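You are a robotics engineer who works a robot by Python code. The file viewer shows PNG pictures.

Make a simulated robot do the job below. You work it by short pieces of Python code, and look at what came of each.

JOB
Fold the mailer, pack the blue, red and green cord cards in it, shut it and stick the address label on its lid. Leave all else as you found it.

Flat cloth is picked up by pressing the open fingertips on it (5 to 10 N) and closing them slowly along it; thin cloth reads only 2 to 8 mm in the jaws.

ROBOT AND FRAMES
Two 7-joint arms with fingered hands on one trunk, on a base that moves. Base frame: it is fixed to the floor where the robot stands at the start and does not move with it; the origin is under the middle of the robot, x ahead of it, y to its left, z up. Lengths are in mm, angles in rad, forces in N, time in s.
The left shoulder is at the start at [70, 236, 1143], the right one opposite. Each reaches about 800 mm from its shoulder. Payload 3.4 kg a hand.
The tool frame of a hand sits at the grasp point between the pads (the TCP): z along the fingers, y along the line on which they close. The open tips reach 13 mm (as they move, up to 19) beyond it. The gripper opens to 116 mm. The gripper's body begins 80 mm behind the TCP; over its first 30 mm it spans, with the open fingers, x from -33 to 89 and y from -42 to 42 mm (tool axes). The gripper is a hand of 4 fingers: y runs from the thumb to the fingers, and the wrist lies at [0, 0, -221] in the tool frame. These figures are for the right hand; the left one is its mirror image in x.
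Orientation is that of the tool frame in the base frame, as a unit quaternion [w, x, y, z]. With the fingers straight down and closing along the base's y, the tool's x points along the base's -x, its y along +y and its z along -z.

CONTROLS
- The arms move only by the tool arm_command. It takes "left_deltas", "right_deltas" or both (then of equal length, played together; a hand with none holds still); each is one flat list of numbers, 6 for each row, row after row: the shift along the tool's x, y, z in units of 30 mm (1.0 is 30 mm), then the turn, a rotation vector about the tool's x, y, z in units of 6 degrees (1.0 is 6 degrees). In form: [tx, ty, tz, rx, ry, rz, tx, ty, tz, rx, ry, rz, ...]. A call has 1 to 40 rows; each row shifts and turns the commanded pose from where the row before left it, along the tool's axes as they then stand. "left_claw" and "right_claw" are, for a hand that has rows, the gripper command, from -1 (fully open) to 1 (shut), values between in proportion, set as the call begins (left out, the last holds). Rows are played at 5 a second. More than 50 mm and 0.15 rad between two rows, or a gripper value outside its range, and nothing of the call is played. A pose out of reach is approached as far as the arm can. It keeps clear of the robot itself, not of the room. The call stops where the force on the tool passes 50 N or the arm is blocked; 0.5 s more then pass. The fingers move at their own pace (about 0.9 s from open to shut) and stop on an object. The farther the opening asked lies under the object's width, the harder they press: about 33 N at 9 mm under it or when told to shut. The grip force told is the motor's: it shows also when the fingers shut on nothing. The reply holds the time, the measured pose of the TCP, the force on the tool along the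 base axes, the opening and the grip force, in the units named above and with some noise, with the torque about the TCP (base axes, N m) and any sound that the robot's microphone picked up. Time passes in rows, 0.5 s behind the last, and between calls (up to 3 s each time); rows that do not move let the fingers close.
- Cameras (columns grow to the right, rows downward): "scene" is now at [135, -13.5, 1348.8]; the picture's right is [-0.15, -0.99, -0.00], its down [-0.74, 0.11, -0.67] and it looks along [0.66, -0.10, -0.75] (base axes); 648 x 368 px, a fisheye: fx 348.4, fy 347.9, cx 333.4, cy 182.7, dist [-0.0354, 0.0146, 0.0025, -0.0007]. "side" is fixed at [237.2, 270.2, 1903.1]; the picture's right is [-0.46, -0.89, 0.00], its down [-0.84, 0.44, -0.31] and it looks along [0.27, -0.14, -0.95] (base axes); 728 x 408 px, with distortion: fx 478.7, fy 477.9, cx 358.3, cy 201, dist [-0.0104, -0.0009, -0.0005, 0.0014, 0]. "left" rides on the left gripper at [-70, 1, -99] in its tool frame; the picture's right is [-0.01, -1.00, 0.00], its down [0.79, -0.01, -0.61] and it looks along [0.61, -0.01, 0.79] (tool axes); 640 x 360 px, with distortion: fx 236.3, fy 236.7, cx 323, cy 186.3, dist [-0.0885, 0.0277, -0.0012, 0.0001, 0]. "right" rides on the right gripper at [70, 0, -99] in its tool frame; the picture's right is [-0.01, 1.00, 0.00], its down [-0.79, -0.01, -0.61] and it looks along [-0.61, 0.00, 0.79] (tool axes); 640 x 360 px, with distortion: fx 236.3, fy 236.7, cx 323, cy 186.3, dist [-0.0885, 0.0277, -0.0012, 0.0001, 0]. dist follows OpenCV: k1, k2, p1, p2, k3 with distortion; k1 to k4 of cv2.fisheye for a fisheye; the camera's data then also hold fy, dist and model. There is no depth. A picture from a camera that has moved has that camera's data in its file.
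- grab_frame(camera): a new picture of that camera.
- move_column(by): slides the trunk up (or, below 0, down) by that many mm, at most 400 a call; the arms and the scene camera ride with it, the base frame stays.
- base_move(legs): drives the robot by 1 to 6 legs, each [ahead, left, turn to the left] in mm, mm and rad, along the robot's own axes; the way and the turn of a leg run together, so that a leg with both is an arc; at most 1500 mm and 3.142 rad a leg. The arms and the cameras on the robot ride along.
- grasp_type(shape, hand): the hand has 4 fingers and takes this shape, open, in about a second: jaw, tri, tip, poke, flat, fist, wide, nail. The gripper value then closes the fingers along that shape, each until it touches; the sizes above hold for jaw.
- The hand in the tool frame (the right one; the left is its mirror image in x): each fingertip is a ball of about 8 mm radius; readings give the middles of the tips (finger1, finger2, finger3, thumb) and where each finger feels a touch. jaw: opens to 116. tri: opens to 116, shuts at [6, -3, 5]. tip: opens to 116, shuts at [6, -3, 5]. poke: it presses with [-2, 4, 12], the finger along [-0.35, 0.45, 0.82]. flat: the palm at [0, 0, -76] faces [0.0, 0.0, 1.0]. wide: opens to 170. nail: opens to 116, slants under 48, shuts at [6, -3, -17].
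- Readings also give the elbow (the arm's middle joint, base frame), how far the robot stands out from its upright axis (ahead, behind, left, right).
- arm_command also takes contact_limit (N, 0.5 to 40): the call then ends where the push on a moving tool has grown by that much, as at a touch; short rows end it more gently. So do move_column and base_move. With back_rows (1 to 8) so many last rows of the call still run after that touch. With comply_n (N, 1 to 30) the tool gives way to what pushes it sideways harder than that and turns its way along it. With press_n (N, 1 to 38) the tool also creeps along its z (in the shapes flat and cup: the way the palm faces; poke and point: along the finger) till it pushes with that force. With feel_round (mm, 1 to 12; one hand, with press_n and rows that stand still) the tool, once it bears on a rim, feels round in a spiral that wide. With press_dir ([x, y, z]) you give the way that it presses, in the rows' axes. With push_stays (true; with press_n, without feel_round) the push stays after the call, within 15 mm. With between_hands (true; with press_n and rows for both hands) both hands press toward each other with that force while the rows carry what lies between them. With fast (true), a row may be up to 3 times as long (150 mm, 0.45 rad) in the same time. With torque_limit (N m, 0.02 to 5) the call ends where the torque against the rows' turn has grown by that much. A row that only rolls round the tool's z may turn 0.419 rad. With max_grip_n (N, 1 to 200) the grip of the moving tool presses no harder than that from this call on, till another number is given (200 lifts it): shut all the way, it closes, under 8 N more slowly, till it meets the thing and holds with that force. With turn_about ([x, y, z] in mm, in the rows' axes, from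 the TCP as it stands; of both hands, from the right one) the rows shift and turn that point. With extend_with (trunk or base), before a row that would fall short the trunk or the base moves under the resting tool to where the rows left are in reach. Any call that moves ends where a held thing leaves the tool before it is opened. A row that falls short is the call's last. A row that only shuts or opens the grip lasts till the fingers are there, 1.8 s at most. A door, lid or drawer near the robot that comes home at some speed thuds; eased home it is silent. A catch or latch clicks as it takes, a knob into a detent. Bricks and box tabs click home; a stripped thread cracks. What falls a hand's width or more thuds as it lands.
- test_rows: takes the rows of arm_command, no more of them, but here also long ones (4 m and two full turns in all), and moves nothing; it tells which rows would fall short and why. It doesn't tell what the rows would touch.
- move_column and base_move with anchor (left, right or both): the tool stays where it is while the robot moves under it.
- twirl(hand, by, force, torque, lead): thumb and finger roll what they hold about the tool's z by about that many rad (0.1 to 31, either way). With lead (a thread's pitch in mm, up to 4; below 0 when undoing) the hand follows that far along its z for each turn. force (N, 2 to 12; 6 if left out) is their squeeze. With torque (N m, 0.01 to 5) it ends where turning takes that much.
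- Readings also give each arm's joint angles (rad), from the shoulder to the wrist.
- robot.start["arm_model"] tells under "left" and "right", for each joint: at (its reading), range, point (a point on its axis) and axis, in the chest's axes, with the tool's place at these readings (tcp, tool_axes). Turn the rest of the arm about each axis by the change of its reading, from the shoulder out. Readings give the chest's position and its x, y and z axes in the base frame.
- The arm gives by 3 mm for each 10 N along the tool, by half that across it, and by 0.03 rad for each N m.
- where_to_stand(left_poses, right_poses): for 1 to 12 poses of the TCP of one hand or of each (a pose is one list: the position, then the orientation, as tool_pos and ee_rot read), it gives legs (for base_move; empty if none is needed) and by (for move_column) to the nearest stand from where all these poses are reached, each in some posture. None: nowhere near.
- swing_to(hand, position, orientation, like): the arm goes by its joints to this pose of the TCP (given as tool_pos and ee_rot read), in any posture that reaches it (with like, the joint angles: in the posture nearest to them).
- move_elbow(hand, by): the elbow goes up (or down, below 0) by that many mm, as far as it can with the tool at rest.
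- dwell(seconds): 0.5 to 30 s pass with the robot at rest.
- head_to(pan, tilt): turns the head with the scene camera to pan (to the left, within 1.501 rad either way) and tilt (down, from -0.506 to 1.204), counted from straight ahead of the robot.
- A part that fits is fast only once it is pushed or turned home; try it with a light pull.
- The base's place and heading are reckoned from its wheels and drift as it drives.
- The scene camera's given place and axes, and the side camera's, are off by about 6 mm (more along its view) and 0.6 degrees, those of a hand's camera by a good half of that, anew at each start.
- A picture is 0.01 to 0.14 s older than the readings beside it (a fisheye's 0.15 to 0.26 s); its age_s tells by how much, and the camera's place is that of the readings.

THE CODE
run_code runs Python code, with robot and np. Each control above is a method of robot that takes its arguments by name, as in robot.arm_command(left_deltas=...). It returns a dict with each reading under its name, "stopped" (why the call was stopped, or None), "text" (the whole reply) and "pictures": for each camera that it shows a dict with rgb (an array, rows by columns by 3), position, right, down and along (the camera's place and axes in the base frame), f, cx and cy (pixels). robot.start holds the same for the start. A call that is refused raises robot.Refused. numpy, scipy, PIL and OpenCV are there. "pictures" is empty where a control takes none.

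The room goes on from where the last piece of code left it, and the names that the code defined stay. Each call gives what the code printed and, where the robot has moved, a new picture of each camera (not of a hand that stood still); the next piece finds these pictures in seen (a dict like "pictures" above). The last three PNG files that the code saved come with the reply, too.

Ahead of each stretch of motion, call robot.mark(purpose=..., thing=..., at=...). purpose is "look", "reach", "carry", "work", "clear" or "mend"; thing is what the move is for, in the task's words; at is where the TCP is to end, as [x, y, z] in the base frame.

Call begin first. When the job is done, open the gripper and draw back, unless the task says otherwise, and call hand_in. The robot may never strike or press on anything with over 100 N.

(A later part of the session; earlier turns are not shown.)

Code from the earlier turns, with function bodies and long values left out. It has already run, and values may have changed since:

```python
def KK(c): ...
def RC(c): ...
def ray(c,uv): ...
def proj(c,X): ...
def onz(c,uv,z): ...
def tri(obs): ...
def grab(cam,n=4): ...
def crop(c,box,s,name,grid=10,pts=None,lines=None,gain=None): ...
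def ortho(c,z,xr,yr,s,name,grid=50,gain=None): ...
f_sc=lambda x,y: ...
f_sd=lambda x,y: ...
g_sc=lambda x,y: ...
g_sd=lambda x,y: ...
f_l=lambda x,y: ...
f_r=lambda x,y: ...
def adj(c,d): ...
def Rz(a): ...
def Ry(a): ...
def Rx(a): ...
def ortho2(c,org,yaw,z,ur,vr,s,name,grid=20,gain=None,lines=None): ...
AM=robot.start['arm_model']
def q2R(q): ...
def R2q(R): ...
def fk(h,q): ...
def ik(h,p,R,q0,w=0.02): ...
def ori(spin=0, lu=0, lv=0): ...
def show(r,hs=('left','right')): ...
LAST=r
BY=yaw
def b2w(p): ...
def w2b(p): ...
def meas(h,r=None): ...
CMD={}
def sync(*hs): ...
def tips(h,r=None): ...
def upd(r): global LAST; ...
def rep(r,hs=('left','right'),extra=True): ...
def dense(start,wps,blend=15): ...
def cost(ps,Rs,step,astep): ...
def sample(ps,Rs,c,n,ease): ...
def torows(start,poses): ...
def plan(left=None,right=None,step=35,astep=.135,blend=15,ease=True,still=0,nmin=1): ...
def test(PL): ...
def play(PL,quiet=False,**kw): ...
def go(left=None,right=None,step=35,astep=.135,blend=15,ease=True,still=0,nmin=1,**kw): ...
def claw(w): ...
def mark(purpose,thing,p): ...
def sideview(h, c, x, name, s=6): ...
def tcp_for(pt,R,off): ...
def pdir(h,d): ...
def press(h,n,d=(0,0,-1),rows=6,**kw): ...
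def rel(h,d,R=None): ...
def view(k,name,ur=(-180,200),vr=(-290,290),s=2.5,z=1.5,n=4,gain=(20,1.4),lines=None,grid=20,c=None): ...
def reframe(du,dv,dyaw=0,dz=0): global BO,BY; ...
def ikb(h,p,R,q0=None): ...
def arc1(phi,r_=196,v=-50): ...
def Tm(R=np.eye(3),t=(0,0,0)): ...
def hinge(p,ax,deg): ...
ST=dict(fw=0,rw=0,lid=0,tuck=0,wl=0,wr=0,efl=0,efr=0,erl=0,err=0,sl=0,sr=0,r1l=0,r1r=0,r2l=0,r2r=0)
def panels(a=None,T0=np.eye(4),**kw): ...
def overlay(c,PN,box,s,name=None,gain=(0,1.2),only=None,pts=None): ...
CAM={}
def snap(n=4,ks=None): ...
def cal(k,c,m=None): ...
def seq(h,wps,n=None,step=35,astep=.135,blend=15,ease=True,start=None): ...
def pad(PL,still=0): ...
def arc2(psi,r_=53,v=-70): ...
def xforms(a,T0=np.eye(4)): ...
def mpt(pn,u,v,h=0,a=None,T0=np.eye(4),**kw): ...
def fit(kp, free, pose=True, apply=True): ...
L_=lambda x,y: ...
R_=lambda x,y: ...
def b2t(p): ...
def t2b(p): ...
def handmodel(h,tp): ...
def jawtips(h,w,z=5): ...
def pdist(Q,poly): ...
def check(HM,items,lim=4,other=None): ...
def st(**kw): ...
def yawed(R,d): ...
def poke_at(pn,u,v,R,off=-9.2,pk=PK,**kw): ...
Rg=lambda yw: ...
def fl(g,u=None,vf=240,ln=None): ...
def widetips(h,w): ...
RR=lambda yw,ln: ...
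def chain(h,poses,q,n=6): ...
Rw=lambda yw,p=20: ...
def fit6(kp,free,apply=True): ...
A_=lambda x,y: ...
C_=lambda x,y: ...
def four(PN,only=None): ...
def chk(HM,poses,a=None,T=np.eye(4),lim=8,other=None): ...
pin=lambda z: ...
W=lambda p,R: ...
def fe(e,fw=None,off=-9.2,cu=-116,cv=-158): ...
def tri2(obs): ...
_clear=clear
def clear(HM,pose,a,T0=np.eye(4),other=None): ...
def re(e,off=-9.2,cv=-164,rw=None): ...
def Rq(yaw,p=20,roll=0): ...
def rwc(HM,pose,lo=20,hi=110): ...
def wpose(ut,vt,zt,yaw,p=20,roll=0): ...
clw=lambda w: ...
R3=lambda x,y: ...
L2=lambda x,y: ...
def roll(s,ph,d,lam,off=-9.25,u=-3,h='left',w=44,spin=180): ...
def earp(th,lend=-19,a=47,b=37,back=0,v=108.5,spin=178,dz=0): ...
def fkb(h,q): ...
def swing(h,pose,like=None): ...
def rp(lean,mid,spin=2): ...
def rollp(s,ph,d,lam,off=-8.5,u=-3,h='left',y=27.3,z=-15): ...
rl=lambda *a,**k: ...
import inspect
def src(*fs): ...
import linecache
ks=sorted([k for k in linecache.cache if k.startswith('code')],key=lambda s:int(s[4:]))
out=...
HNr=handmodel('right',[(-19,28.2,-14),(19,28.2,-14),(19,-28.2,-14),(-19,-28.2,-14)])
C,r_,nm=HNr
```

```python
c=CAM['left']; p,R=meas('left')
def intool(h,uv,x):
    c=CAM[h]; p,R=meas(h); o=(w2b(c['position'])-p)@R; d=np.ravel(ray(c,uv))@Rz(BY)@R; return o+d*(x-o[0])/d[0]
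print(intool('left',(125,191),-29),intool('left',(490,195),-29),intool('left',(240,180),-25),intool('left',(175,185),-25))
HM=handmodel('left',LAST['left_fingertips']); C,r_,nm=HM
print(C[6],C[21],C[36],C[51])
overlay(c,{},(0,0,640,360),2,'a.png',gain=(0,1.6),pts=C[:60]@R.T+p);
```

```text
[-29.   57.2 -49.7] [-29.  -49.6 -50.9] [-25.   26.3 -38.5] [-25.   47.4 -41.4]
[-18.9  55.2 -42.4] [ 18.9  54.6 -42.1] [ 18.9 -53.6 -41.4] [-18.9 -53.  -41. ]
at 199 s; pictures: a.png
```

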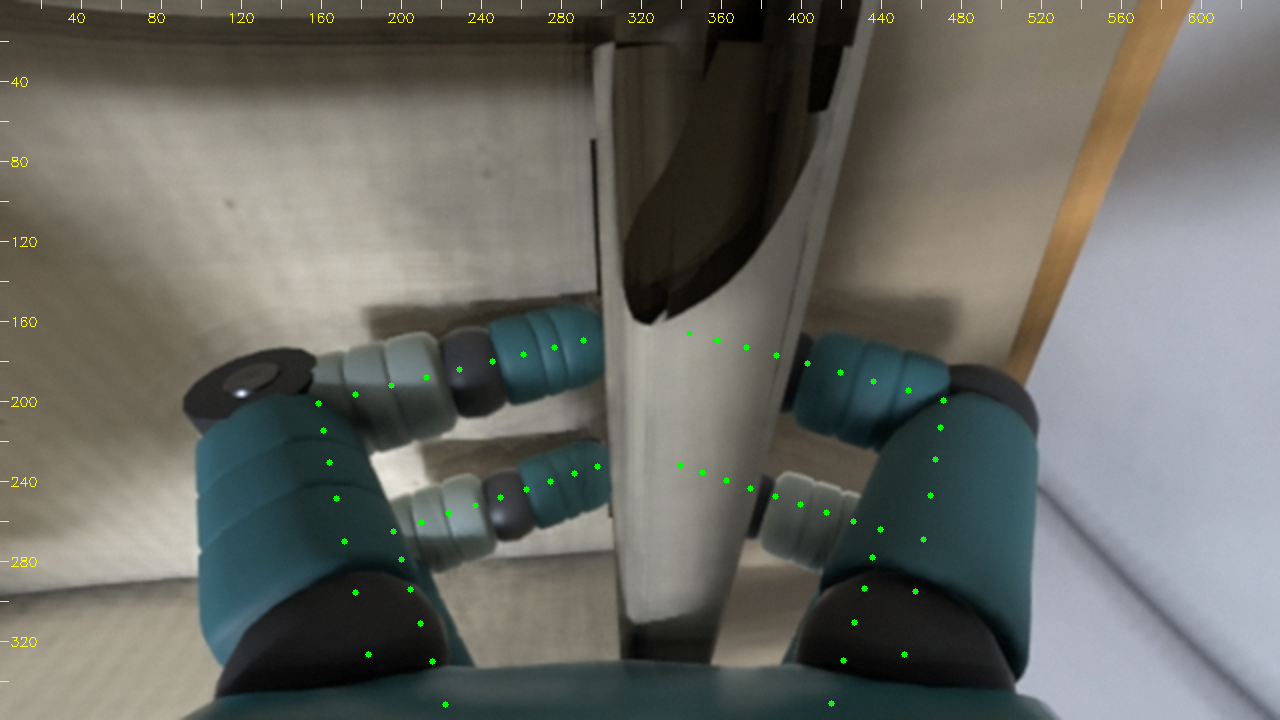

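```python
HNr=handmodel('right',[(19,28.2,-14),(-19,28.2,-14),(-19,-28.2,-14),(19,-28.2,-14)])
HLc=handmodel('left',LAST['left_fingertips']); OL=(HLc,meas('left'))
rr=lambda *a,**k:rollp(*a,h='right',y=28.2,z=-14,u=-2,**k)
def flapang(HM,pose,lo=0):
    for s in np.arange(lo,92,1.):
        d=clear(HM,pose,st(sr=s))
        if min(v for (a,b),v in d.items() if b in('sr','r1r','r2r'))>-0.3 : return s
    return 99
R58r=ori(0,0,-58); R62=ori(0,0,-62)
up=((-8,-112,96),ori(0,-8,-6))
dive=[((-30,-200,105),ori(0,0,-32)),((-78,-285,70),ori(0,0,-56)),((-82,-285,-40),R62),((-78,-268,-98),R62),((-72,-228,-100),R62)]
lift=[((-71,-226,-88),R62),((-71,-222,-44),ori(0,0,-61)),((-72,-205,-3),ori(0,0,-60)),((-73,-186,24),R58r),((-70,-180,52),yawed(R58r,4)),((-38,-168,74),yawed(R58r,5)),((-8,-152,90),yawed(R58r,2))]
RP=[(91,0,48,58,-8.5),(91,22,45,54,-8.5),(91,45,42,47,-8.5),(91,68,38,37,-8.5),(91,90,36,28,-8.5),(91,102,38,23,-8.5),(91,114,41,17,-8.5),(91,127,46,10,-8.5),(91,139,52,5,-8.5)]
for ps in [up]+dive: print(ps[0]); chk(HNr,[ps],lim=25,other=OL)
s=0
for ps in lift:
    s=flapang(HNr,ps,s); print(ps[0],'flap',s); chk(HNr,[ps],a=st(sr=s),lim=22,other=OL)
for a in RP:
    ps,A,I,O=rr(*a); print(a,ps[0]); chk(HNr,[ps],a=A,lim=6,other=OL)
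q=chain('right',[('up',up)]+[('d%d'%i,p) for i,p in enumerate(dive)]+[('l%d'%i,p) for i,p in enumerate(lift)]+[(str(a[:2]),rr(*a)[0]) for a in RP]+[('end',((-2,-108,-8),ori(0,0,6)))],np.array(LAST['right_joint angles']))
S=seq('right',[up]+dive+lift+[rr(*a)[0] for a in RP],n=40,blend=8); r=test({'right':S})
```

```text
(-8, -112, 96)
  
(-30, -200, 105)
  
(-78, -285, 70)
  
(-82, -285, -40)
  f1t-r2r 22@0
(-78, -268, -98)
  pod-table 18@0; f1p-r2r 22@0
(-72, -228, -100)
  pod-table 4@0; f1p-r2r 11@0; f1m-table 17@0; f1p-table 17@0; f1m-r2r 18@0; f0p-r2r 22@0; f1t-table 22@0; motor-table 24@0
(-71, -226, -88) flap 1.0
  f1p-r2r 2@0; pod-table 3@0; f1m-r2r 8@0; f0p-r2r 15@0; f1m-table 15@0; f1p-table 15@0; f1t-table 16@0; f0m-r2r 19@0
(-71, -222, -44) flap 21.0
  f1p-r2r 2@0; f1m-r2r 7@0; pod-table 8@0; f1t-table 14@0; f1m-table 15@0; f0p-r2r 15@0; f0m-r2r 18@0
(-72, -205, -3) flap 41.0
  f1p-r2r 1@0; f1m-r2r 5@0; f0p-r2r 15@0; f0m-r2r 17@0; f2t-table 18@0; f2m-table 20@0
(-73, -186, 24) flap 56.0
  f1p-r2r 0@0; f1m-r2r 3@0; f1t-r2r 15@0; f0p-r2r 16@0; f2t-table 16@0; f2m-table 17@0; f0m-r2r 17@0; f2p-table 21@0; f1t-r1r 22@0
(-70, -180, 52) flap 64.0
  f1p-r2r 1@0; f1m-r2r 1@0; f1t-r2r 10@0; f0p-r2r 15@0; f0m-r2r 16@0; f0t-r2r 21@0
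(-38, -168, 74) flap 71.0
  f1m-r2r 2@0; f1t-r2r 5@0; f0m-r2r 5@0; f0t-r2r 8@0; f1p-r2r 10@0; f0p-r2r 13@0
(-8, -152, 90) flap 78.0
  f1m-r2r 2@0; f1t-r2r 2@0; f0m-r2r 3@0; f0t-r2r 3@0; f1p-r2r 20@0; f0p-r2r 21@0
(91, 0, 48, 58, -8.5) [  -2.  -119.9   93.8]
  f0t-r2r -1@0; f1t-r2r -1@0; f0m-r2r 2@0; f1m-r2r 2@0
(91, 22, 45, 54, -8.5) [  -2.  -103.4   90.5]
  f0t-r2r -1@0; f1t-r2r -1@0
(91, 45, 42, 47, -8.5) [ -2.  -91.4  81.6]
  f0t-r2r -1@0; f1t-r2r -1@0; f2t-sr 2@0; f3t-sr 2@0; f2t-r1r 2@0; f3t-r1r 2@0; f3t-efr 6@0
(91, 68, 38, 37, -8.5) [ -2.  -87.2  69.2]
  f0t-r2r -1@0; f1t-r2r -1@0; f2t-sr -0@0; f3t-sr -0@0; f3t-efr 1@0; f2t-err 2@0; f2t-r1r 2@0; f3t-r1r 2@0
(91, 90, 36, 28, -8.5) [ -2.  -86.8  57.3]
  f0t-r2r -1@0; f1t-r2r -1@0; f2t-sr -0@0; f3t-sr -0@0; f2t-err 2@0; f3t-efr 2@0
(91, 102, 38, 23, -8.5) [ -2.  -85.7  50.3]
  f2t-sr -2@0; f3t-sr -2@0; f0t-r2r -1@0; f1t-r2r -1@0; f2t-err 0@0; f3t-efr 0@0
(91, 114, 41, 17, -8.5) [ -2.  -85.9  42.7]
  f2t-sr -2@0; f3t-sr -2@0; f0t-r2r -1@0; f1t-r2r -1@0; f2t-err 0@0; f3t-efr 0@0
(91, 127, 46, 10, -8.5) [ -2.  -87.3  33. ]
  f2t-sr -2@0; f3t-sr -2@0; f0t-r2r -1@0; f1t-r2r -1@0; f2t-err 1@0; f3t-efr 1@0
(91, 139, 52, 5, -8.5) [ -2.  -90.1  21.9]
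  f0t-r2r -1@0; f1t-r2r -1@0; f2t-sr 0@0; f3t-sr 0@0; f2t-err 3@0; f3t-efr 3@0
up [1.31, 0.33, -1.61, 2.14, 1.14, -1.56, 0.42] err 0.0 0.0 elbow [  63.5 -422.4  312.7] margin 0.37
d0 [1.16, 1.12, -1.57, 2.51, 1.2, -0.95, 0.01] err 10.3 2.8 elbow [ -26.6 -613.8  322.5] margin 0.0
d1 [0.9, 1.75, -1.92, 2.51, 2.3, -0.28, -1.78] err 1.2 0.4 elbow [-171.9 -684.   386.4] margin 0.0
d2 [-0.54, 1.25, -0.61, 2.06, 2.51, -0.43, -2.25] err 0.0 0.0 elbow [-185.1 -666.9  282.1] margin 0.35
d3 [-0.52, 0.92, -0.54, 1.83, 2.12, -0.59, -2.06] err 0.0 0.0 elbow [-227.6 -628.4  214.3] margin 0.63
d4 [-0.43, 0.83, -0.61, 1.83, 1.93, -0.56, -1.89] err 0.0 0.0 elbow [-225.2 -608.9  191.3] margin 0.69
l0 [-0.44, 0.85, -0.59, 1.88, 1.9, -0.55, -1.83] err 0.0 0.0 elbow [-225.1 -613.3  196. ] margin 0.64
l1 [-0.44, 1.0, -0.62, 2.08, 1.8, -0.45, -1.61] err 0.0 0.0 elbow [-206.7 -636.6  223.8] margin 0.44
l2 [-0.35, 1.1, -0.7, 2.24, 1.53, -0.37, -1.23] err 0.0 0.0 elbow [-184.9 -646.8  240.7] margin 0.27
l3 [-0.33, 1.06, -0.68, 2.36, 1.18, -0.47, -0.84] err 0.0 0.0 elbow [-185.  -642.1  233.1] margin 0.16
l4 [-0.24, 1.09, -0.67, 2.41, 1.24, -0.56, -0.83] err 0.1 0.0 elbow [-169.4 -642.6  236.5] margin 0.1
l5 [-0.09, 1.02, -0.65, 2.38, 1.32, -0.69, -0.79] err 0.0 0.0 elbow [-151.2 -629.3  221.9] margin 0.13
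l6 [0.0, 0.93, -0.65, 2.36, 1.26, -0.76, -0.66] err 0.0 0.0 elbow [-138.6 -611.9  204.4] margin 0.16
(91, 0) [0.07, 0.79, -0.71, 2.33, 1.09, -0.83, -0.52] err 0.0 0.0 elbow [-131.8 -581.4  177. ] margin 0.19
(91, 22) [0.14, 0.69, -0.77, 2.31, 0.96, -0.95, -0.42] err 0.0 0.0 elbow [-120.3 -557.6  163.2] margin 0.2
(91, 45) [0.24, 0.6, -0.84, 2.28, 0.85, -1.12, -0.31] err 0.0 0.0 elbow [-103.  -530.   153.8] margin 0.24
(91, 68) [0.36, 0.51, -0.94, 2.23, 0.77, -1.32, -0.19] err 0.0 0.0 elbow [ -77.2 -501.   153.2] margin 0.29
(91, 90) [0.52, 0.45, -1.07, 2.16, 0.77, -1.45, -0.08] err 0.0 0.0 elbow [ -46.3 -479.3  165. ] margin 0.36
(91, 102) [0.67, 0.44, -1.2, 2.11, 0.82, -1.46, 0.02] err 0.0 0.0 elbow [ -18.2 -468.7  185.1] margin 0.41
(91, 114) [0.84, 0.4, -1.35, 2.04, 0.9, -1.47, 0.11] err 0.0 0.0 elbow [  10.  -452.2  211.3] margin 0.47
(91, 127) [1.02, 0.33, -1.5, 1.95, 1.01, -1.48, 0.2] err 0.0 0.0 elbow [  34.3 -428.3  242.2] margin 0.53
(91, 139) [1.14, 0.27, -1.63, 1.88, 1.1, -1.45, 0.25] err 0.0 0.0 elbow [  47.6 -409.2  266.7] margin 0.56
end [1.22, 0.16, -1.78, 1.73, 1.21, -1.48, 0.27] err 0.0 0.0 elbow [  51.5 -376.9  281.3] margin 0.53
40 rows; right hand would fall short: row 7, 8, 9, 10, 11, 12, 13, 38, 39, 40 (row 7: joint 4 at its end (1 is at the shoulder); short by 5.0 mm and 0.017 rad; another posture of the arm reaches the last pose; with extend_with the robot looks for a place from which the rows are in reach)
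right fingertips at the last pose, as now bent (base frame): [[426.0, 402.0, 778.0], [464.0, 398.0, 779.0], [463.0, 386.0, 778.0], [426.0, 389.0, 777.0]]
at 199 s; pictures: scene, side
```

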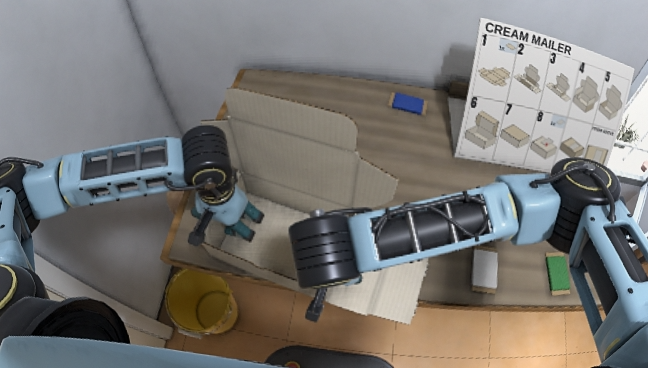

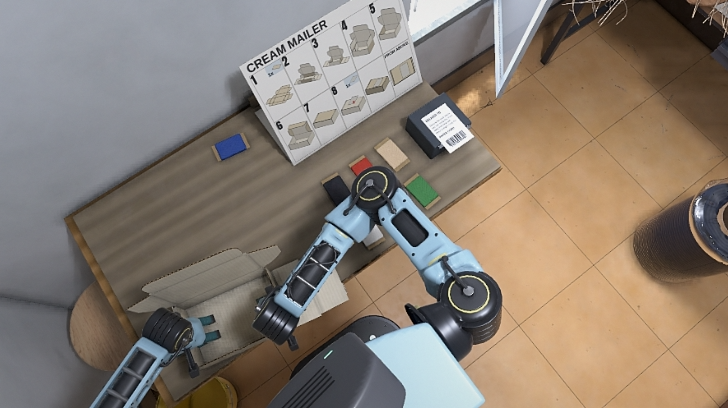

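```python
HRo=handmodel('right',jawtips('right',116,8)); HRs=handmodel('right',jawtips('right',26,5))
out=[((-3,-110,60),ori(0,-12,0)),((-1,-116,88),ori(0,-4,-4)),((0,-150,90),ori(0,0,-10)),((0,-205,60),ori(0,0,-20))]
Ry8=yawed(R62,-9)
dive=[((-8,-262,42),ori(0,0,-44)),((-62,-288,36),yawed(ori(0,0,-57),-3)),((-82,-286,-10),yawed(R62,-7)),((-84,-280,-60),Ry8),((-80,-266,-98),Ry8),((-68,-225,-101),Ry8)]
lift=[((-68,-223,-88),Ry8),((-68,-219,-44),yawed(ori(0,0,-61),-8)),((-70,-203,-3),yawed(ori(0,0,-60),-4)),((-73,-186,24),R58r),((-70,-180,52),yawed(R58r,4)),((-38,-168,74),yawed(R58r,5)),((-8,-152,90),yawed(R58r,2))]
So=seq('right',out,blend=10); chk(HRs,So[1:],lim=20,other=OL); chk(HRo,So[-1:],lim=25,other=OL)
Sd=seq('right',dive,start=So[-1],blend=10,step=32); chk(HNr,seq('right',dive,start=So[-1],blend=10,n=40),lim=22,other=OL)
s=0
for ps in lift:
    s=flapang(HNr,ps,s); print(ps[0],'flap',s); chk(HNr,[ps],a=st(sr=s),lim=20,other=OL)
print(len(So),len(Sd))
r=test({'right':So+Sd})
Sl_=seq('right',lift,start=Sd[-1],n=9,blend=5,ease=False)
r=test({'right':So+Sd+Sl_})
for k in (5,7,9):
    r=test({'right':So[1::2]+So[-1:]+Sd[1::2]+Sd[-1:]+Sl_+[rr(*a)[0] for a in RP[:k]]})
```

```text
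f0t-efr 10@1; f1t-err 10@0; f2t-err 14@0; f3t-efr 14@0; f0m-efr 17@0
  f2t-r2r 21@0; f3t-r2r 21@0; f2t-table 22@0; f3t-table 22@0; f0t-efr 25@0; f1t-err 25@0
  f1p-r2r 12@37; f1m-table 14@39; f1p-table 15@39; f2p-table 15@15; f2m-table 16@15; f2t-table 17@15; f1m-r2r 18@36; pod-table 18@39; f1t-table 20@39; f0p-r2r 21@39; f1t-r2r 22@26
(-68, -223, -88) flap 1.0
  f1p-r2r 2@0; f1m-r2r 8@0; f1m-table 13@0; f0p-r2r 13@0; f1t-table 13@0; f1p-table 15@0; f0m-r2r 17@0; pod-table 18@0
(-68, -219, -44) flap 21.0
  f1p-r2r 2@0; f1m-r2r 7@0; f1t-table 12@0; f0p-r2r 12@0; f1m-table 12@0; f0m-r2r 15@0; pod-table 19@0
(-70, -203, -3) flap 41.0
  f1p-r2r 1@0; f1m-r2r 5@0; f0p-r2r 13@0; f0m-r2r 15@0; f2t-table 17@0
(-73, -186, 24) flap 56.0
  f1p-r2r 0@0; f1m-r2r 3@0; f1t-r2r 15@0; f0p-r2r 16@0; f2t-table 16@0; f2m-table 17@0; f0m-r2r 17@0
(-70, -180, 52) flap 64.0
  f1p-r2r 1@0; f1m-r2r 1@0; f1t-r2r 10@0; f0p-r2r 15@0; f0m-r2r 16@0
(-38, -168, 74) flap 71.0
  f1m-r2r 2@0; f1t-r2r 5@0; f0m-r2r 5@0; f0t-r2r 8@0; f1p-r2r 10@0; f0p-r2r 13@0
(-8, -152, 90) flap 78.0
  f1m-r2r 2@0; f1t-r2r 2@0; f0m-r2r 3@0; f0t-r2r 3@0
7 12
19 rows; right hand would fall short: row 13, 14, 15, 16, 17, 18, 19 (row 13: joint 5 at its end (1 is at the shoulder); short by 6.0 mm and 0.017 rad; another posture of the arm reaches the last pose; with extend_with the robot looks for a place from which the rows are in reach)
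right fingertips at the last pose, as now bent (base frame): [[354.0, 273.0, 662.0], [391.0, 263.0, 662.0], [390.0, 258.0, 652.0], [354.0, 267.0, 651.0]]
28 rows; right hand would fall short: row 13, 14, 15, 16, 17, 18, 19, 21, 22, 23, 24, 25 (row 13: joint 5 at its end (1 is at the shoulder); short by 6.0 mm and 0.017 rad; another posture of the arm reaches the last pose; with extend_with the robot looks for a place from which the rows are in reach)
right fingertips at the last pose, as now bent (base frame): [[415.0, 339.0, 853.0], [453.0, 337.0, 853.0], [453.0, 331.0, 843.0], [416.0, 332.0, 842.0]]
25 rows; right hand would fall short: row 7, 8, 9, 10, 11, 12, 13, 14 (row 7: joint 5 at its end (1 is at the shoulder); short by 8.0 mm and 0.035 rad; another posture of the arm reaches the last pose; with extend_with the robot looks for a place from which the rows are in reach)
right fingertips at the last pose, as now bent (base frame): [[425.0, 406.0, 817.0], [463.0, 402.0, 818.0], [463.0, 392.0, 812.0], [426.0, 394.0, 811.0]]
27 rows; right hand would fall short: row 7, 8, 9, 10, 11, 12, 13, 14 (row 7: joint 5 at its end (1 is at the shoulder); short by 8.0 mm and 0.035 rad; another posture of the arm reaches the last pose; with extend_with the robot looks for a place from which the rows are in reach)
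right fingertips at the last pose, as now bent (base frame): [[426.0, 407.0, 801.0], [464.0, 403.0, 802.0], [463.0, 392.0, 798.0], [426.0, 394.0, 797.0]]
29 rows; right hand would fall short: row 7, 8, 9, 10, 11, 12, 13, 14 (row 7: joint 5 at its end (1 is at the shoulder); short by 8.0 mm and 0.035 rad; another posture of the arm reaches the last pose; with extend_with the robot looks for a place from which the rows are in reach)
right fingertips at the last pose, as now bent (base frame): [[426.0, 402.0, 778.0], [463.0, 399.0, 780.0], [463.0, 387.0, 779.0], [426.0, 389.0, 777.0]]
at 199 s; pictures: scene, side
```

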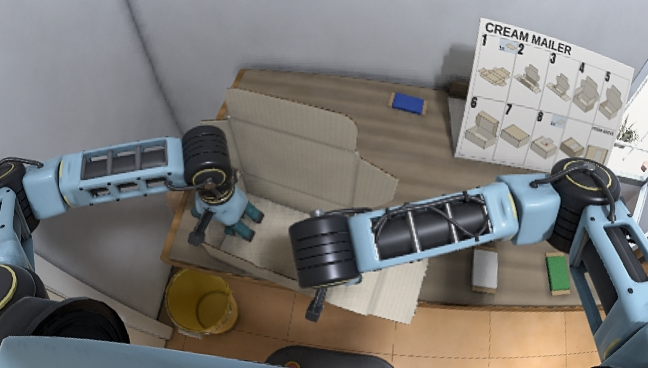

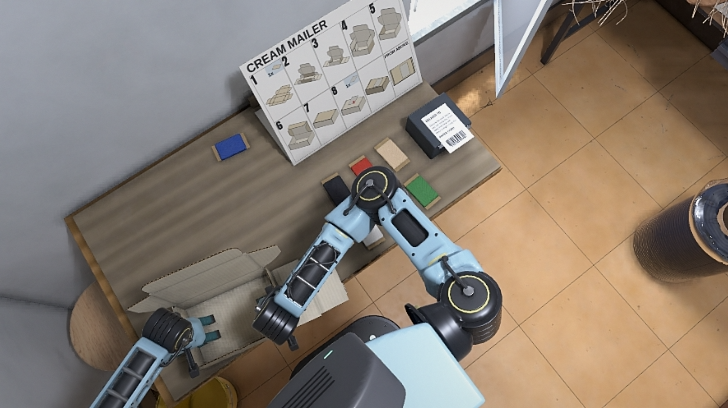

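```python
print([ (j['range']) for j in AM['right']['joints']] if 'joints' in AM['right'] else AM['right'].keys())
def mk(lam,yw,lu=0):
    R=yawed(ori(0,lu,-lam),yw); K=lambda R,k:tcp_for(k,R,(-19,62*np.sign((R.T@[0,0,1])[1]),-48))
    Rm=yawed(ori(0,lu/2,-(lam+58)/2),yw/2)
    dv=[((-8,-262,42),ori(0,0,-40)),((-62,-288,36),yawed(ori(0,0,-min(lam,57)),yw/2)),(K(R,(-60,-290,50)),R),(K(R,(-60,-285,0)),R),(K(R,(-57,-272,-22)),R),(K(R,(-51,-238,-24)),R)]
    lf=[(K(R,(-51,-238,-11)),R),(K(R,(-52,-234,33)),R),(K(Rm,(-53,-216,74)),Rm),((-73,-186,24),R58r),((-70,-180,52),yawed(R58r,4)),((-38,-168,74),yawed(R58r,5)),((-8,-152,90),yawed(R58r,2))]
    return dv,lf
import io,contextlib
for lam,yw in ((62,0),(50,-8),(45,-8),(45,-3),(40,-8),(50,-20),(62,-25)):
    dv,lf=mk(lam,yw)
    Sd=seq('right',dv,start=So[-1],blend=10,step=32); Sl_=seq('right',lf,start=Sd[-1],n=10,blend=5,ease=False)
    t=robot.test_rows(right_deltas=torows(CMD['right'],So+Sd+Sl_))['text'].split('\n')[0]
    print(lam,yw,len(So),len(Sd),dv[-1][0],t[:200]); chk(HNr,Sd,lim=14)
```

```text
dict_keys(['at', 'range', 'point', 'axis', 'slides', 'tcp', 'tool_axes'])
62 0 7 12 [ -70.  -224.7 -101.3] every row is in reach
  pod-table 2@11; f1t-r2r 12@7; f1p-r2r 12@10
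50 -8 7 12 [ -70.2 -238.4 -102.3] every row is in reach
  f1p-r2r 12@10
45 -8 7 12 [ -71.2 -245.2 -101.8] every row is in reach
  f1p-r2r 12@10
45 -3 7 12 [ -70.5 -246.9 -101.8] every row is in reach
  pod-table 7@11; f1p-r2r 12@10
40 -8 7 12 [ -72.1 -251.8 -100.6] right hand would fall short: row 12 (row 12: joint 4 at its end (1 is at the shoulder); short by 14.0 mm and 0.017 rad; another posture of the arm reaches the last pose; with extend_with the robot loo
  f1p-r2r 11@11
50 -20 7 12 [ -69.9 -234.4 -102.3] every row is in reach
  f1p-r2r 12@10
62 -25 7 13 [ -62.6 -217.9 -101.3] every row is in reach
  f1m-table 12@12; f1p-r2r 12@11; f1t-r2r 14@8
at 199 s; pictures: scene, side
```

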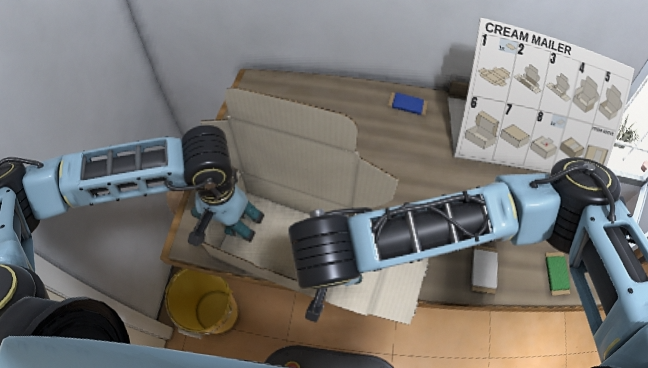

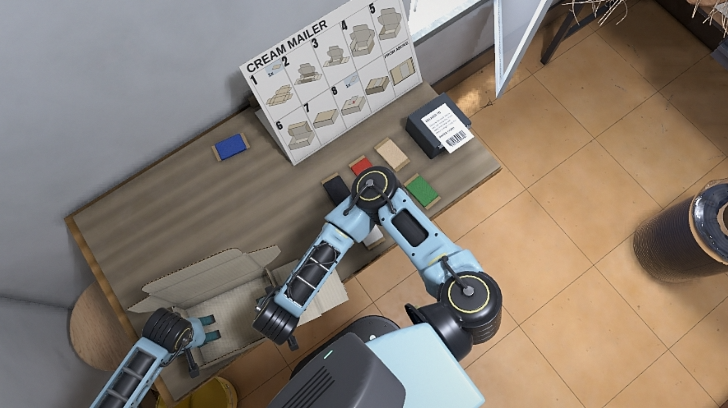

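```python
sync('left','right')
mark('work','mailer: hold it down by its finished left wall',meas('left')[0])
r=press('left',22,rows=2,push_stays=True,max_grip_n=24)
OL=(handmodel('left',LAST['left_fingertips']),meas('left')); print(tips('left'))
sync('right'); p0,R0=CMD['right']
So=[(p0+[0,0,2],R0)]+seq('right',out,blend=10,start=(p0+[0,0,2],R0))
r=test({'right':So})
if 'every row' in r['text']:
    mark('clear','mailer: let go of its right ears',So[-1][0])
    r=play({'right':So},right_claw=clw(26))
    r=upd(robot.grasp_type(shape='nail',hand='right')); rep(r); print(np.array(LAST['right_fingertips']))
    snap(2); four(panels())
```

```text
t 199.2 stopped: None
  left p [ -0.5 109.6 -10.3] cmd-p [0.8 0.  0.1] ang 0.2 F [-1.   4.  18.8] w 10.7 g 24.0 q [0.93, 1.06, -1.45, 2.11, -2.14, 1.44, 2.47]
   | left_mean force: [-0.9, 2.75, 17.17]
   | left_still pressing with: 22
   | left_touch: [[-19.7, 4.9, -23.6], [18.9, 5.3, -23.3], [18.1, -5.0, -21.5], [-18.7, -3.8, -22.1]]
   | right_mean force: [0.61, -0.56, 14.1]
   | right_still pressing with: 14
   | right_touch: [[20.1, 4.5, 6.1], [-18.8, 1.1, 2.8], [-18.8, -1.8, 2.7], [18.8, -1.6, 5.8]]
   | left joints allow a turn about the tool's z of: [5.585, -0.524]
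[[-19.   97.2  11.4]
 [ 18.2  97.9  11.1]
 [ 18.2 116.9  13.2]
 [-19.7 116.9  11.7]]
8 rows; every row is in reach
right fingertips at the last pose, as now bent (base frame): [[421.0, 288.0, 818.0], [459.0, 284.0, 819.0], [458.0, 273.0, 815.0], [421.0, 275.0, 814.0]]
t 202.0 stopped: None
  right p [  -0.  -207.1   55.7] cmd-p [0.  2.1 4.3] ang 0.3 F [-0.1  0.3 -0.7] w 25.9 g 0.0 q [1.06, 0.96, -1.54, 2.4, 1.05, -1.18, 0.08]
   | left_still pressing with: 22
   | left_touch: [[-19.0, 5.6, -22.8], [19.0, 4.3, -22.8], [18.7, -4.7, -21.7], [-19.1, -4.4, -21.6]]
   | right joints allow a turn about the tool's z of: [3.84, -3.491]
t 202.9 stopped: None
  left p [ -0.4 109.5 -10.6] cmd-p [-0.1  0.1  0.3] ang 0.1 F [-1.6  4.1 22.3] w 10.7 g 23.8 q [0.93, 1.06, -1.45, 2.11, -2.14, 1.43, 2.47]
  right p [  -0.2 -207.    55.7] cmd-p [0.2 2.  4.3] ang 0.3 F [ 0.1  0.  -0.9] w 114.8 g 0.0 q [1.06, 0.96, -1.54, 2.4, 1.05, -1.18, 0.08]
   | left_still pressing with: 22
   | left_touch: [[-18.8, 4.5, -23.1], [19.4, 5.5, -23.0], [19.1, -3.9, -21.9], [-19.3, -3.6, -21.8]]
[[ 19.   63.6   4.6]
 [-18.3  64.4   4.7]
 [-19.4 -65.1   4.2]
 [ 18.5 -64.8   5.1]]
at 203 s; pictures: scene, right, side, a.png, b.png, c.png
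```

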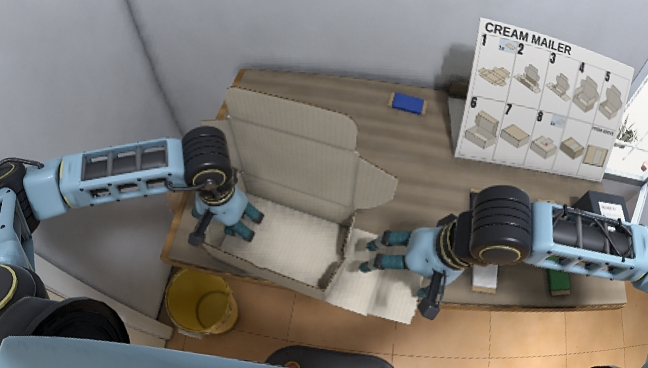

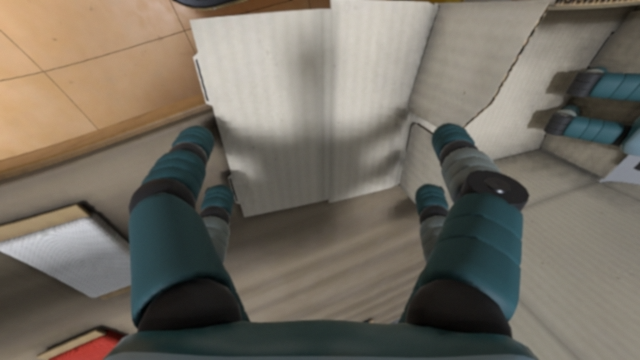

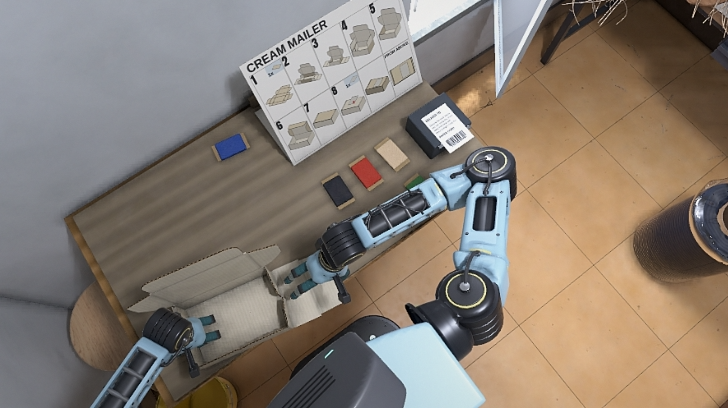

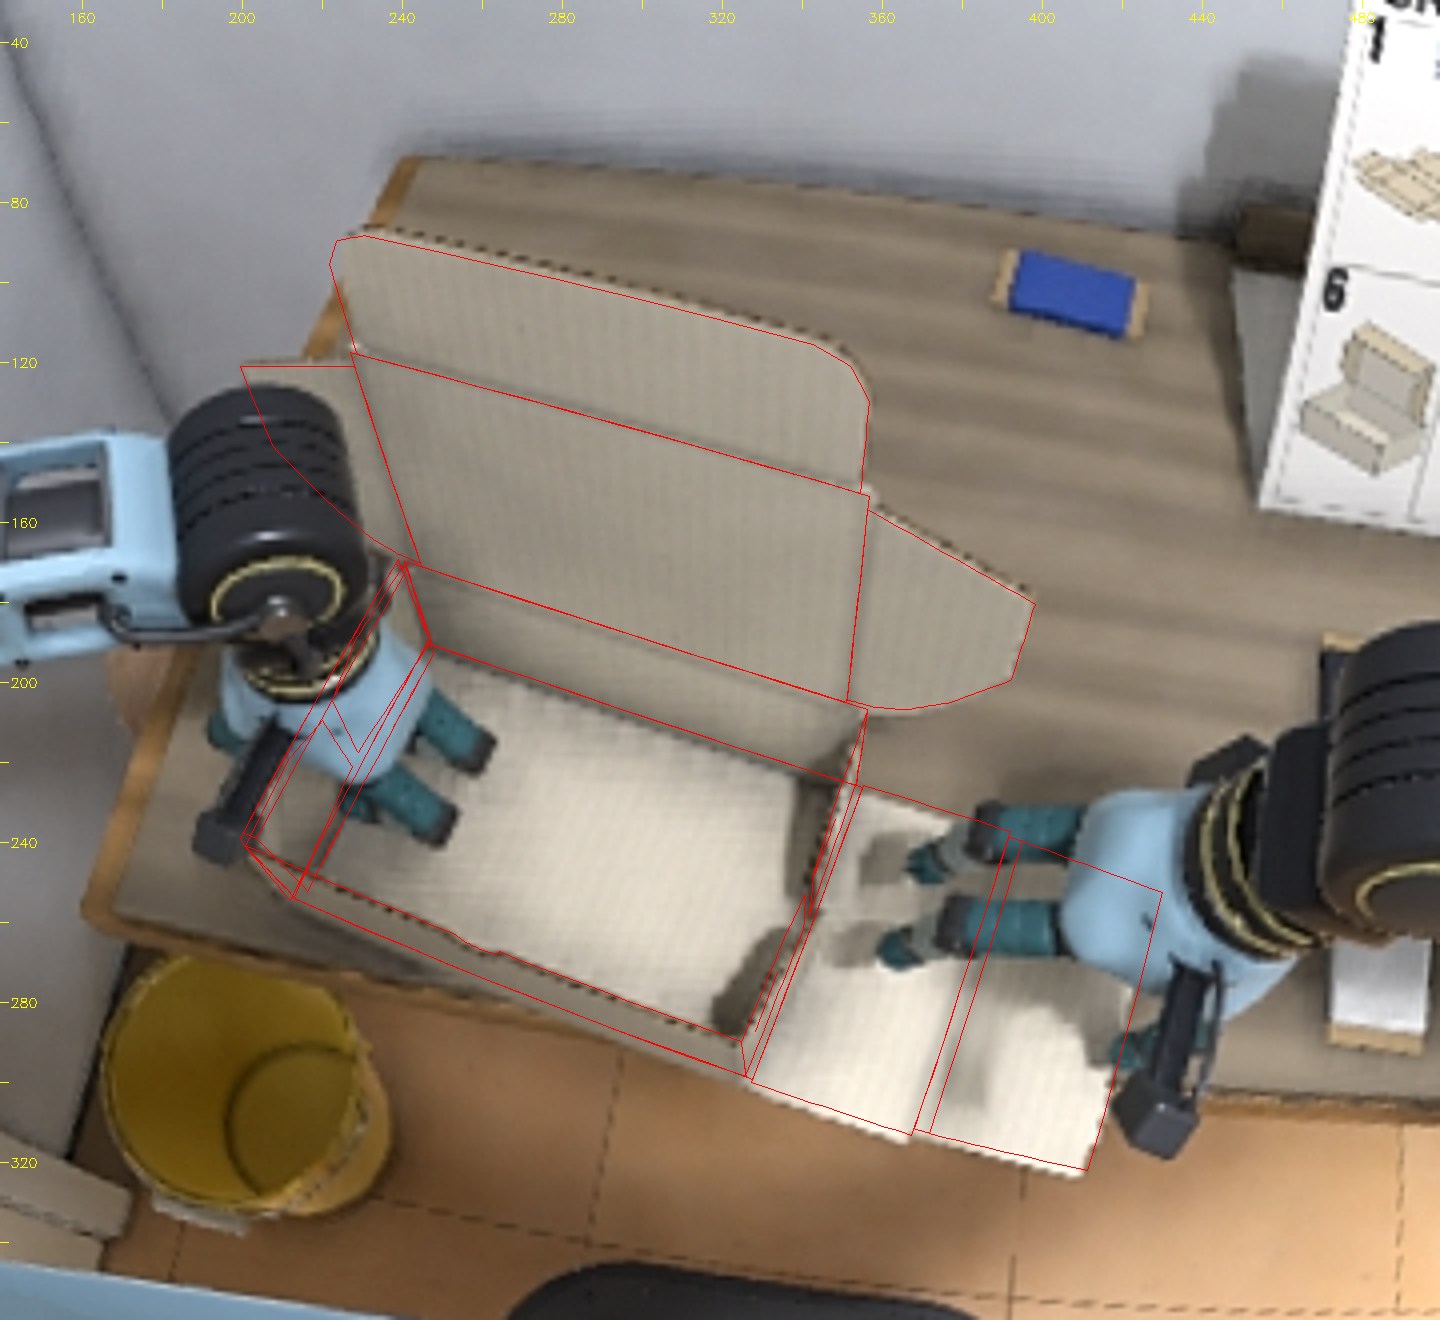

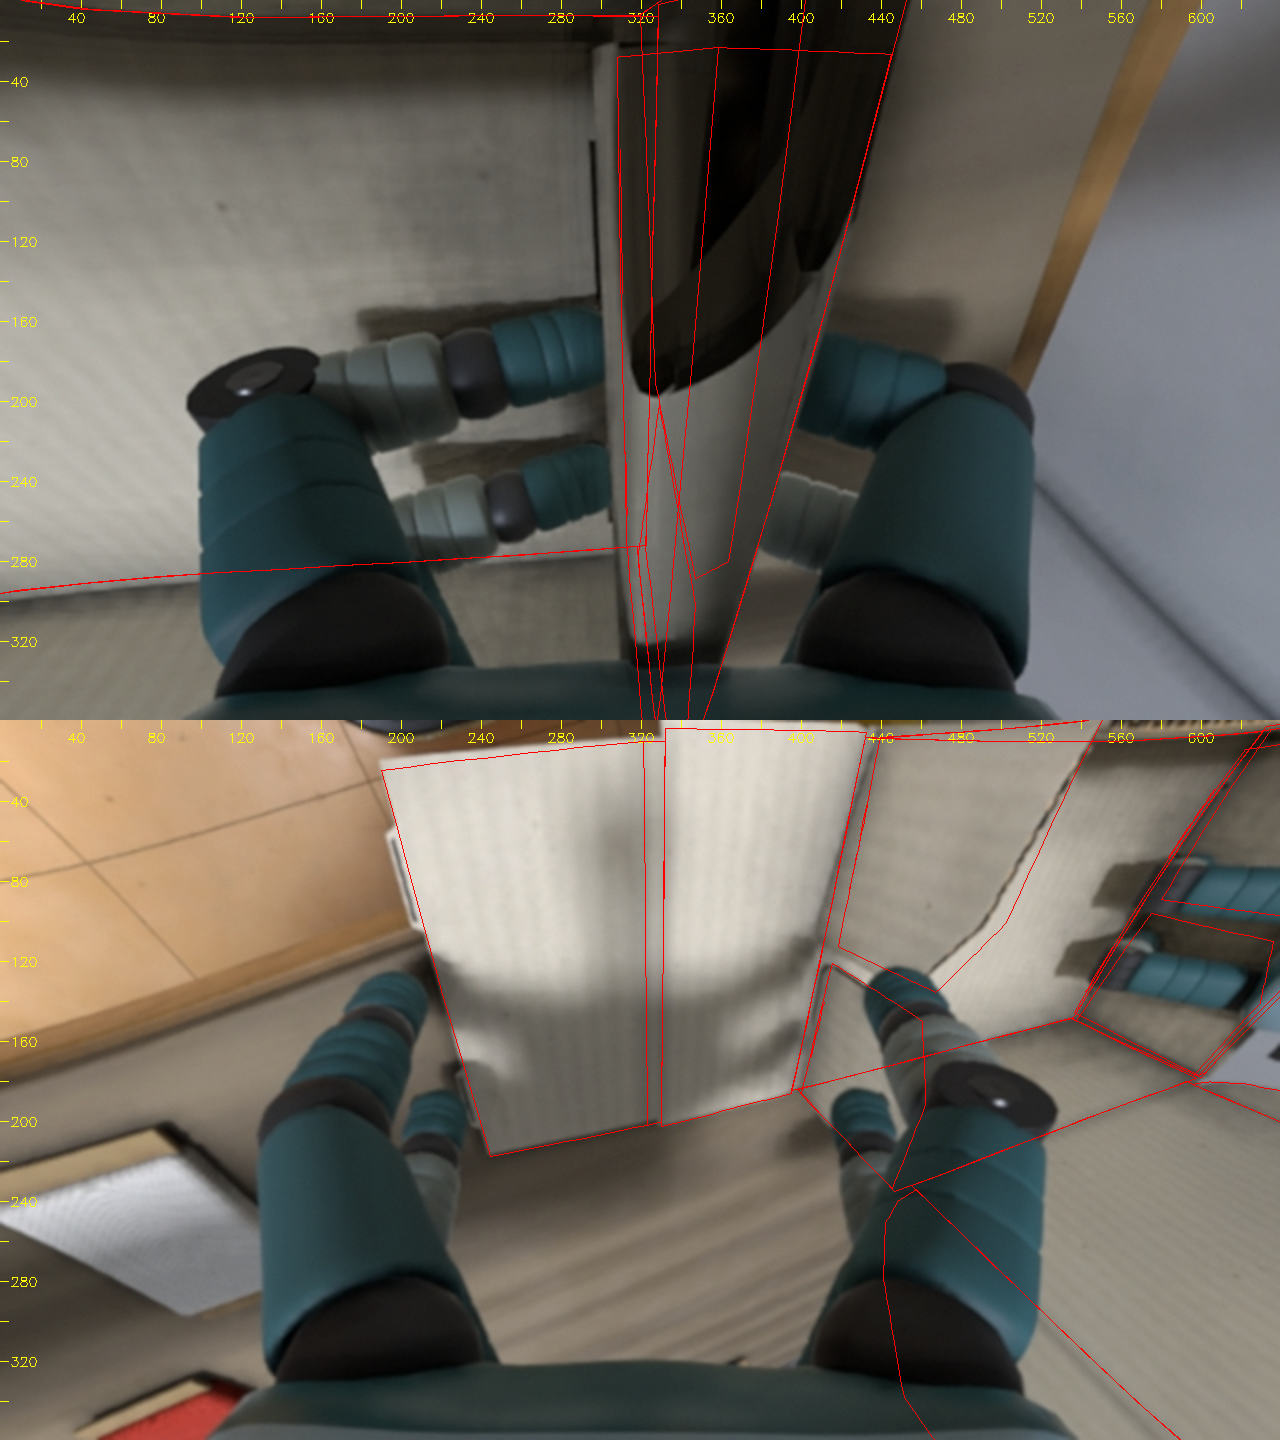

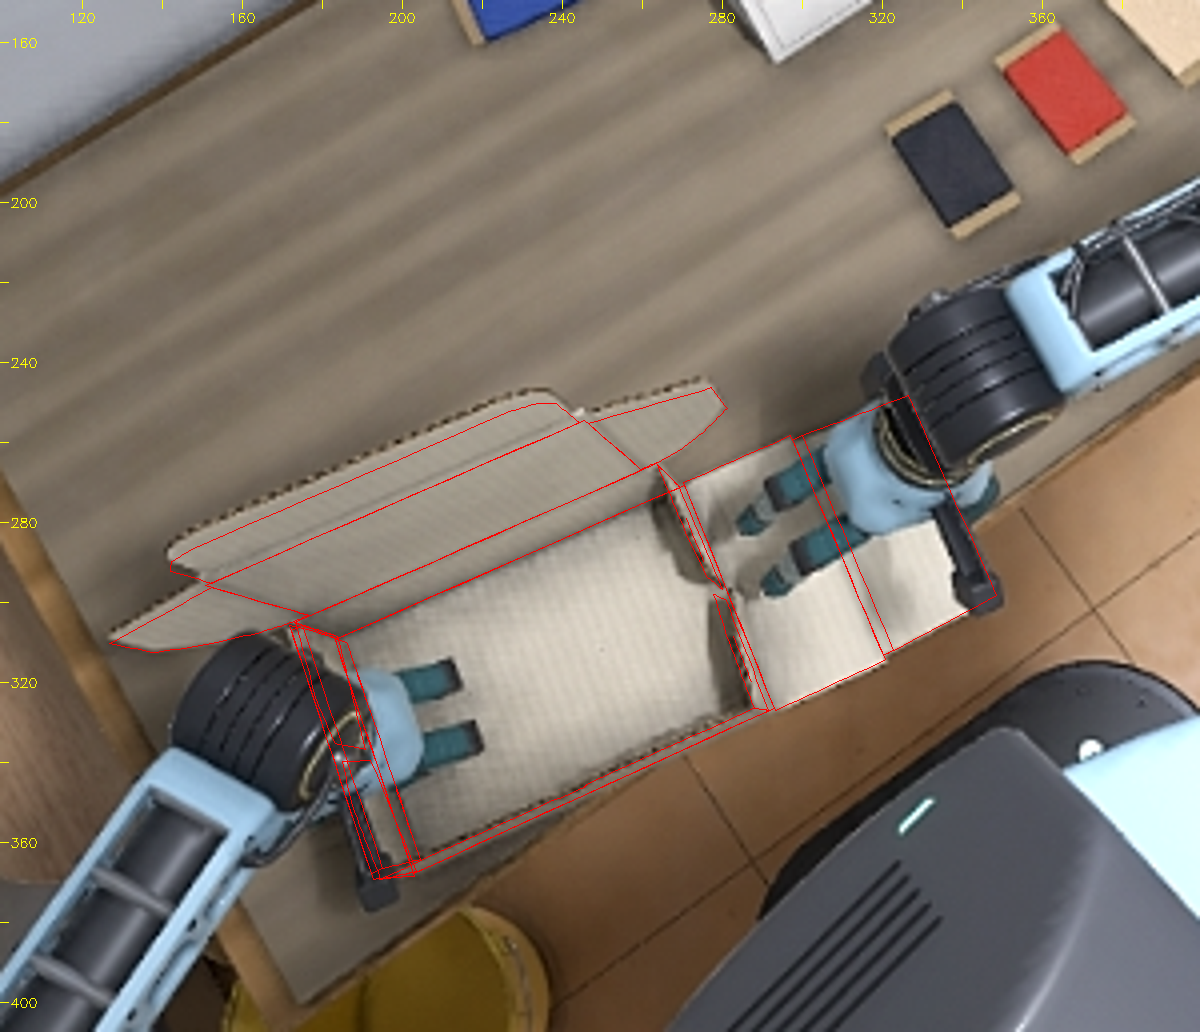

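```python
sync('right')
c=CAM['right']
crop(c,(0,60,260,220),5,'a.png',gain=(20,1.5))
for uv in [R_(0,1040),R_(200,980),R_(412,905),R_(0,1090),R_(425,937),R_(380,760)]:
    P=w2b(onz(c,uv[1],764)); print(uv,P,b2t(P))
dv,lf=mk(52,-8)
dv[0]=((-8,-262,56),ori(0,0,-34)); dv[1]=((-55,-300,48),yawed(ori(0,0,-48),-4))
Sd=seq('right',dv,blend=10,step=28); print(np.array([p for p,_ in Sd]))
chk(HRo,Sd[:6],lim=25); chk(HNr,Sd,lim=22)
Sl_=seq('right',lf,start=Sd[-1],n=11,blend=5,ease=False)
r=test({'right':Sd+Sl_+[rr(*a)[0] for a in RP]})
```

```text
('right', (-0.5, 159.5)) [[ -12.4 -362.5    0. ]] [[-172.8 -303.5    0. ]]
('right', (99.5, 129.5)) [[ -21.3 -315.4    0. ]] [[-172.3 -255.5    0. ]]
('right', (205.5, 92.0)) [[ -33.3 -256.1    0. ]] [[-172.3 -195.     0. ]]
('right', (-0.5, 184.5)) [[   1.2 -371.8    0. ]] [[-161.4 -315.3    0. ]]
('right', (212.0, 108.0)) [[ -23.9 -255.     0. ]] [[-162.8 -195.8    0. ]]
('right', (189.5, 19.5)) [[ -68.  -254.3    0. ]] [[-205.9 -186.3    0. ]]
[[  -1.8 -218.5   55.8]
 [  -4.9 -240.1   55.9]
 [ -12.8 -264.3   55.1]
 [ -31.8 -281.3   51.9]
 [ -51.6 -296.2   46.1]
 [ -62.6 -296.1   23.6]
 [ -70.2 -292.2   -0.7]
 [ -77.1 -288.4  -25.2]
 [ -78.8 -285.5  -50.7]
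 [ -78.5 -281.6  -76.1]
 [ -75.7 -267.9  -97.1]
 [ -71.9 -247.1 -101.7]
 [ -69.9 -235.7 -102.4]]
  f2t-table -1@3; f2m-table 12@3; f3t-table 12@1; f3t-r2r 21@0; f2t-r2r 22@0
  f1p-r2r 12@11; f1p-table 14@12; f1m-table 14@12; pod-table 16@12; f1m-r2r 17@9; f1t-r2r 20@8; f0p-r2r 21@12; f1t-table 22@12
33 rows; right hand would fall short: row 4 (row 4: joint 4 at its end (1 is at the shoulder); short by 17.0 mm and 0.07 rad; another posture of the arm reaches the last pose; with extend_with the robot looks for a place from which the rows are in reach)
right fingertips at the last pose, as now bent (base frame): [[429.0, 461.0, 787.0], [467.0, 459.0, 787.0], [460.0, 330.0, 775.0], [423.0, 332.0, 775.0]]
at 203 s; pictures: scene, side, a.png
```

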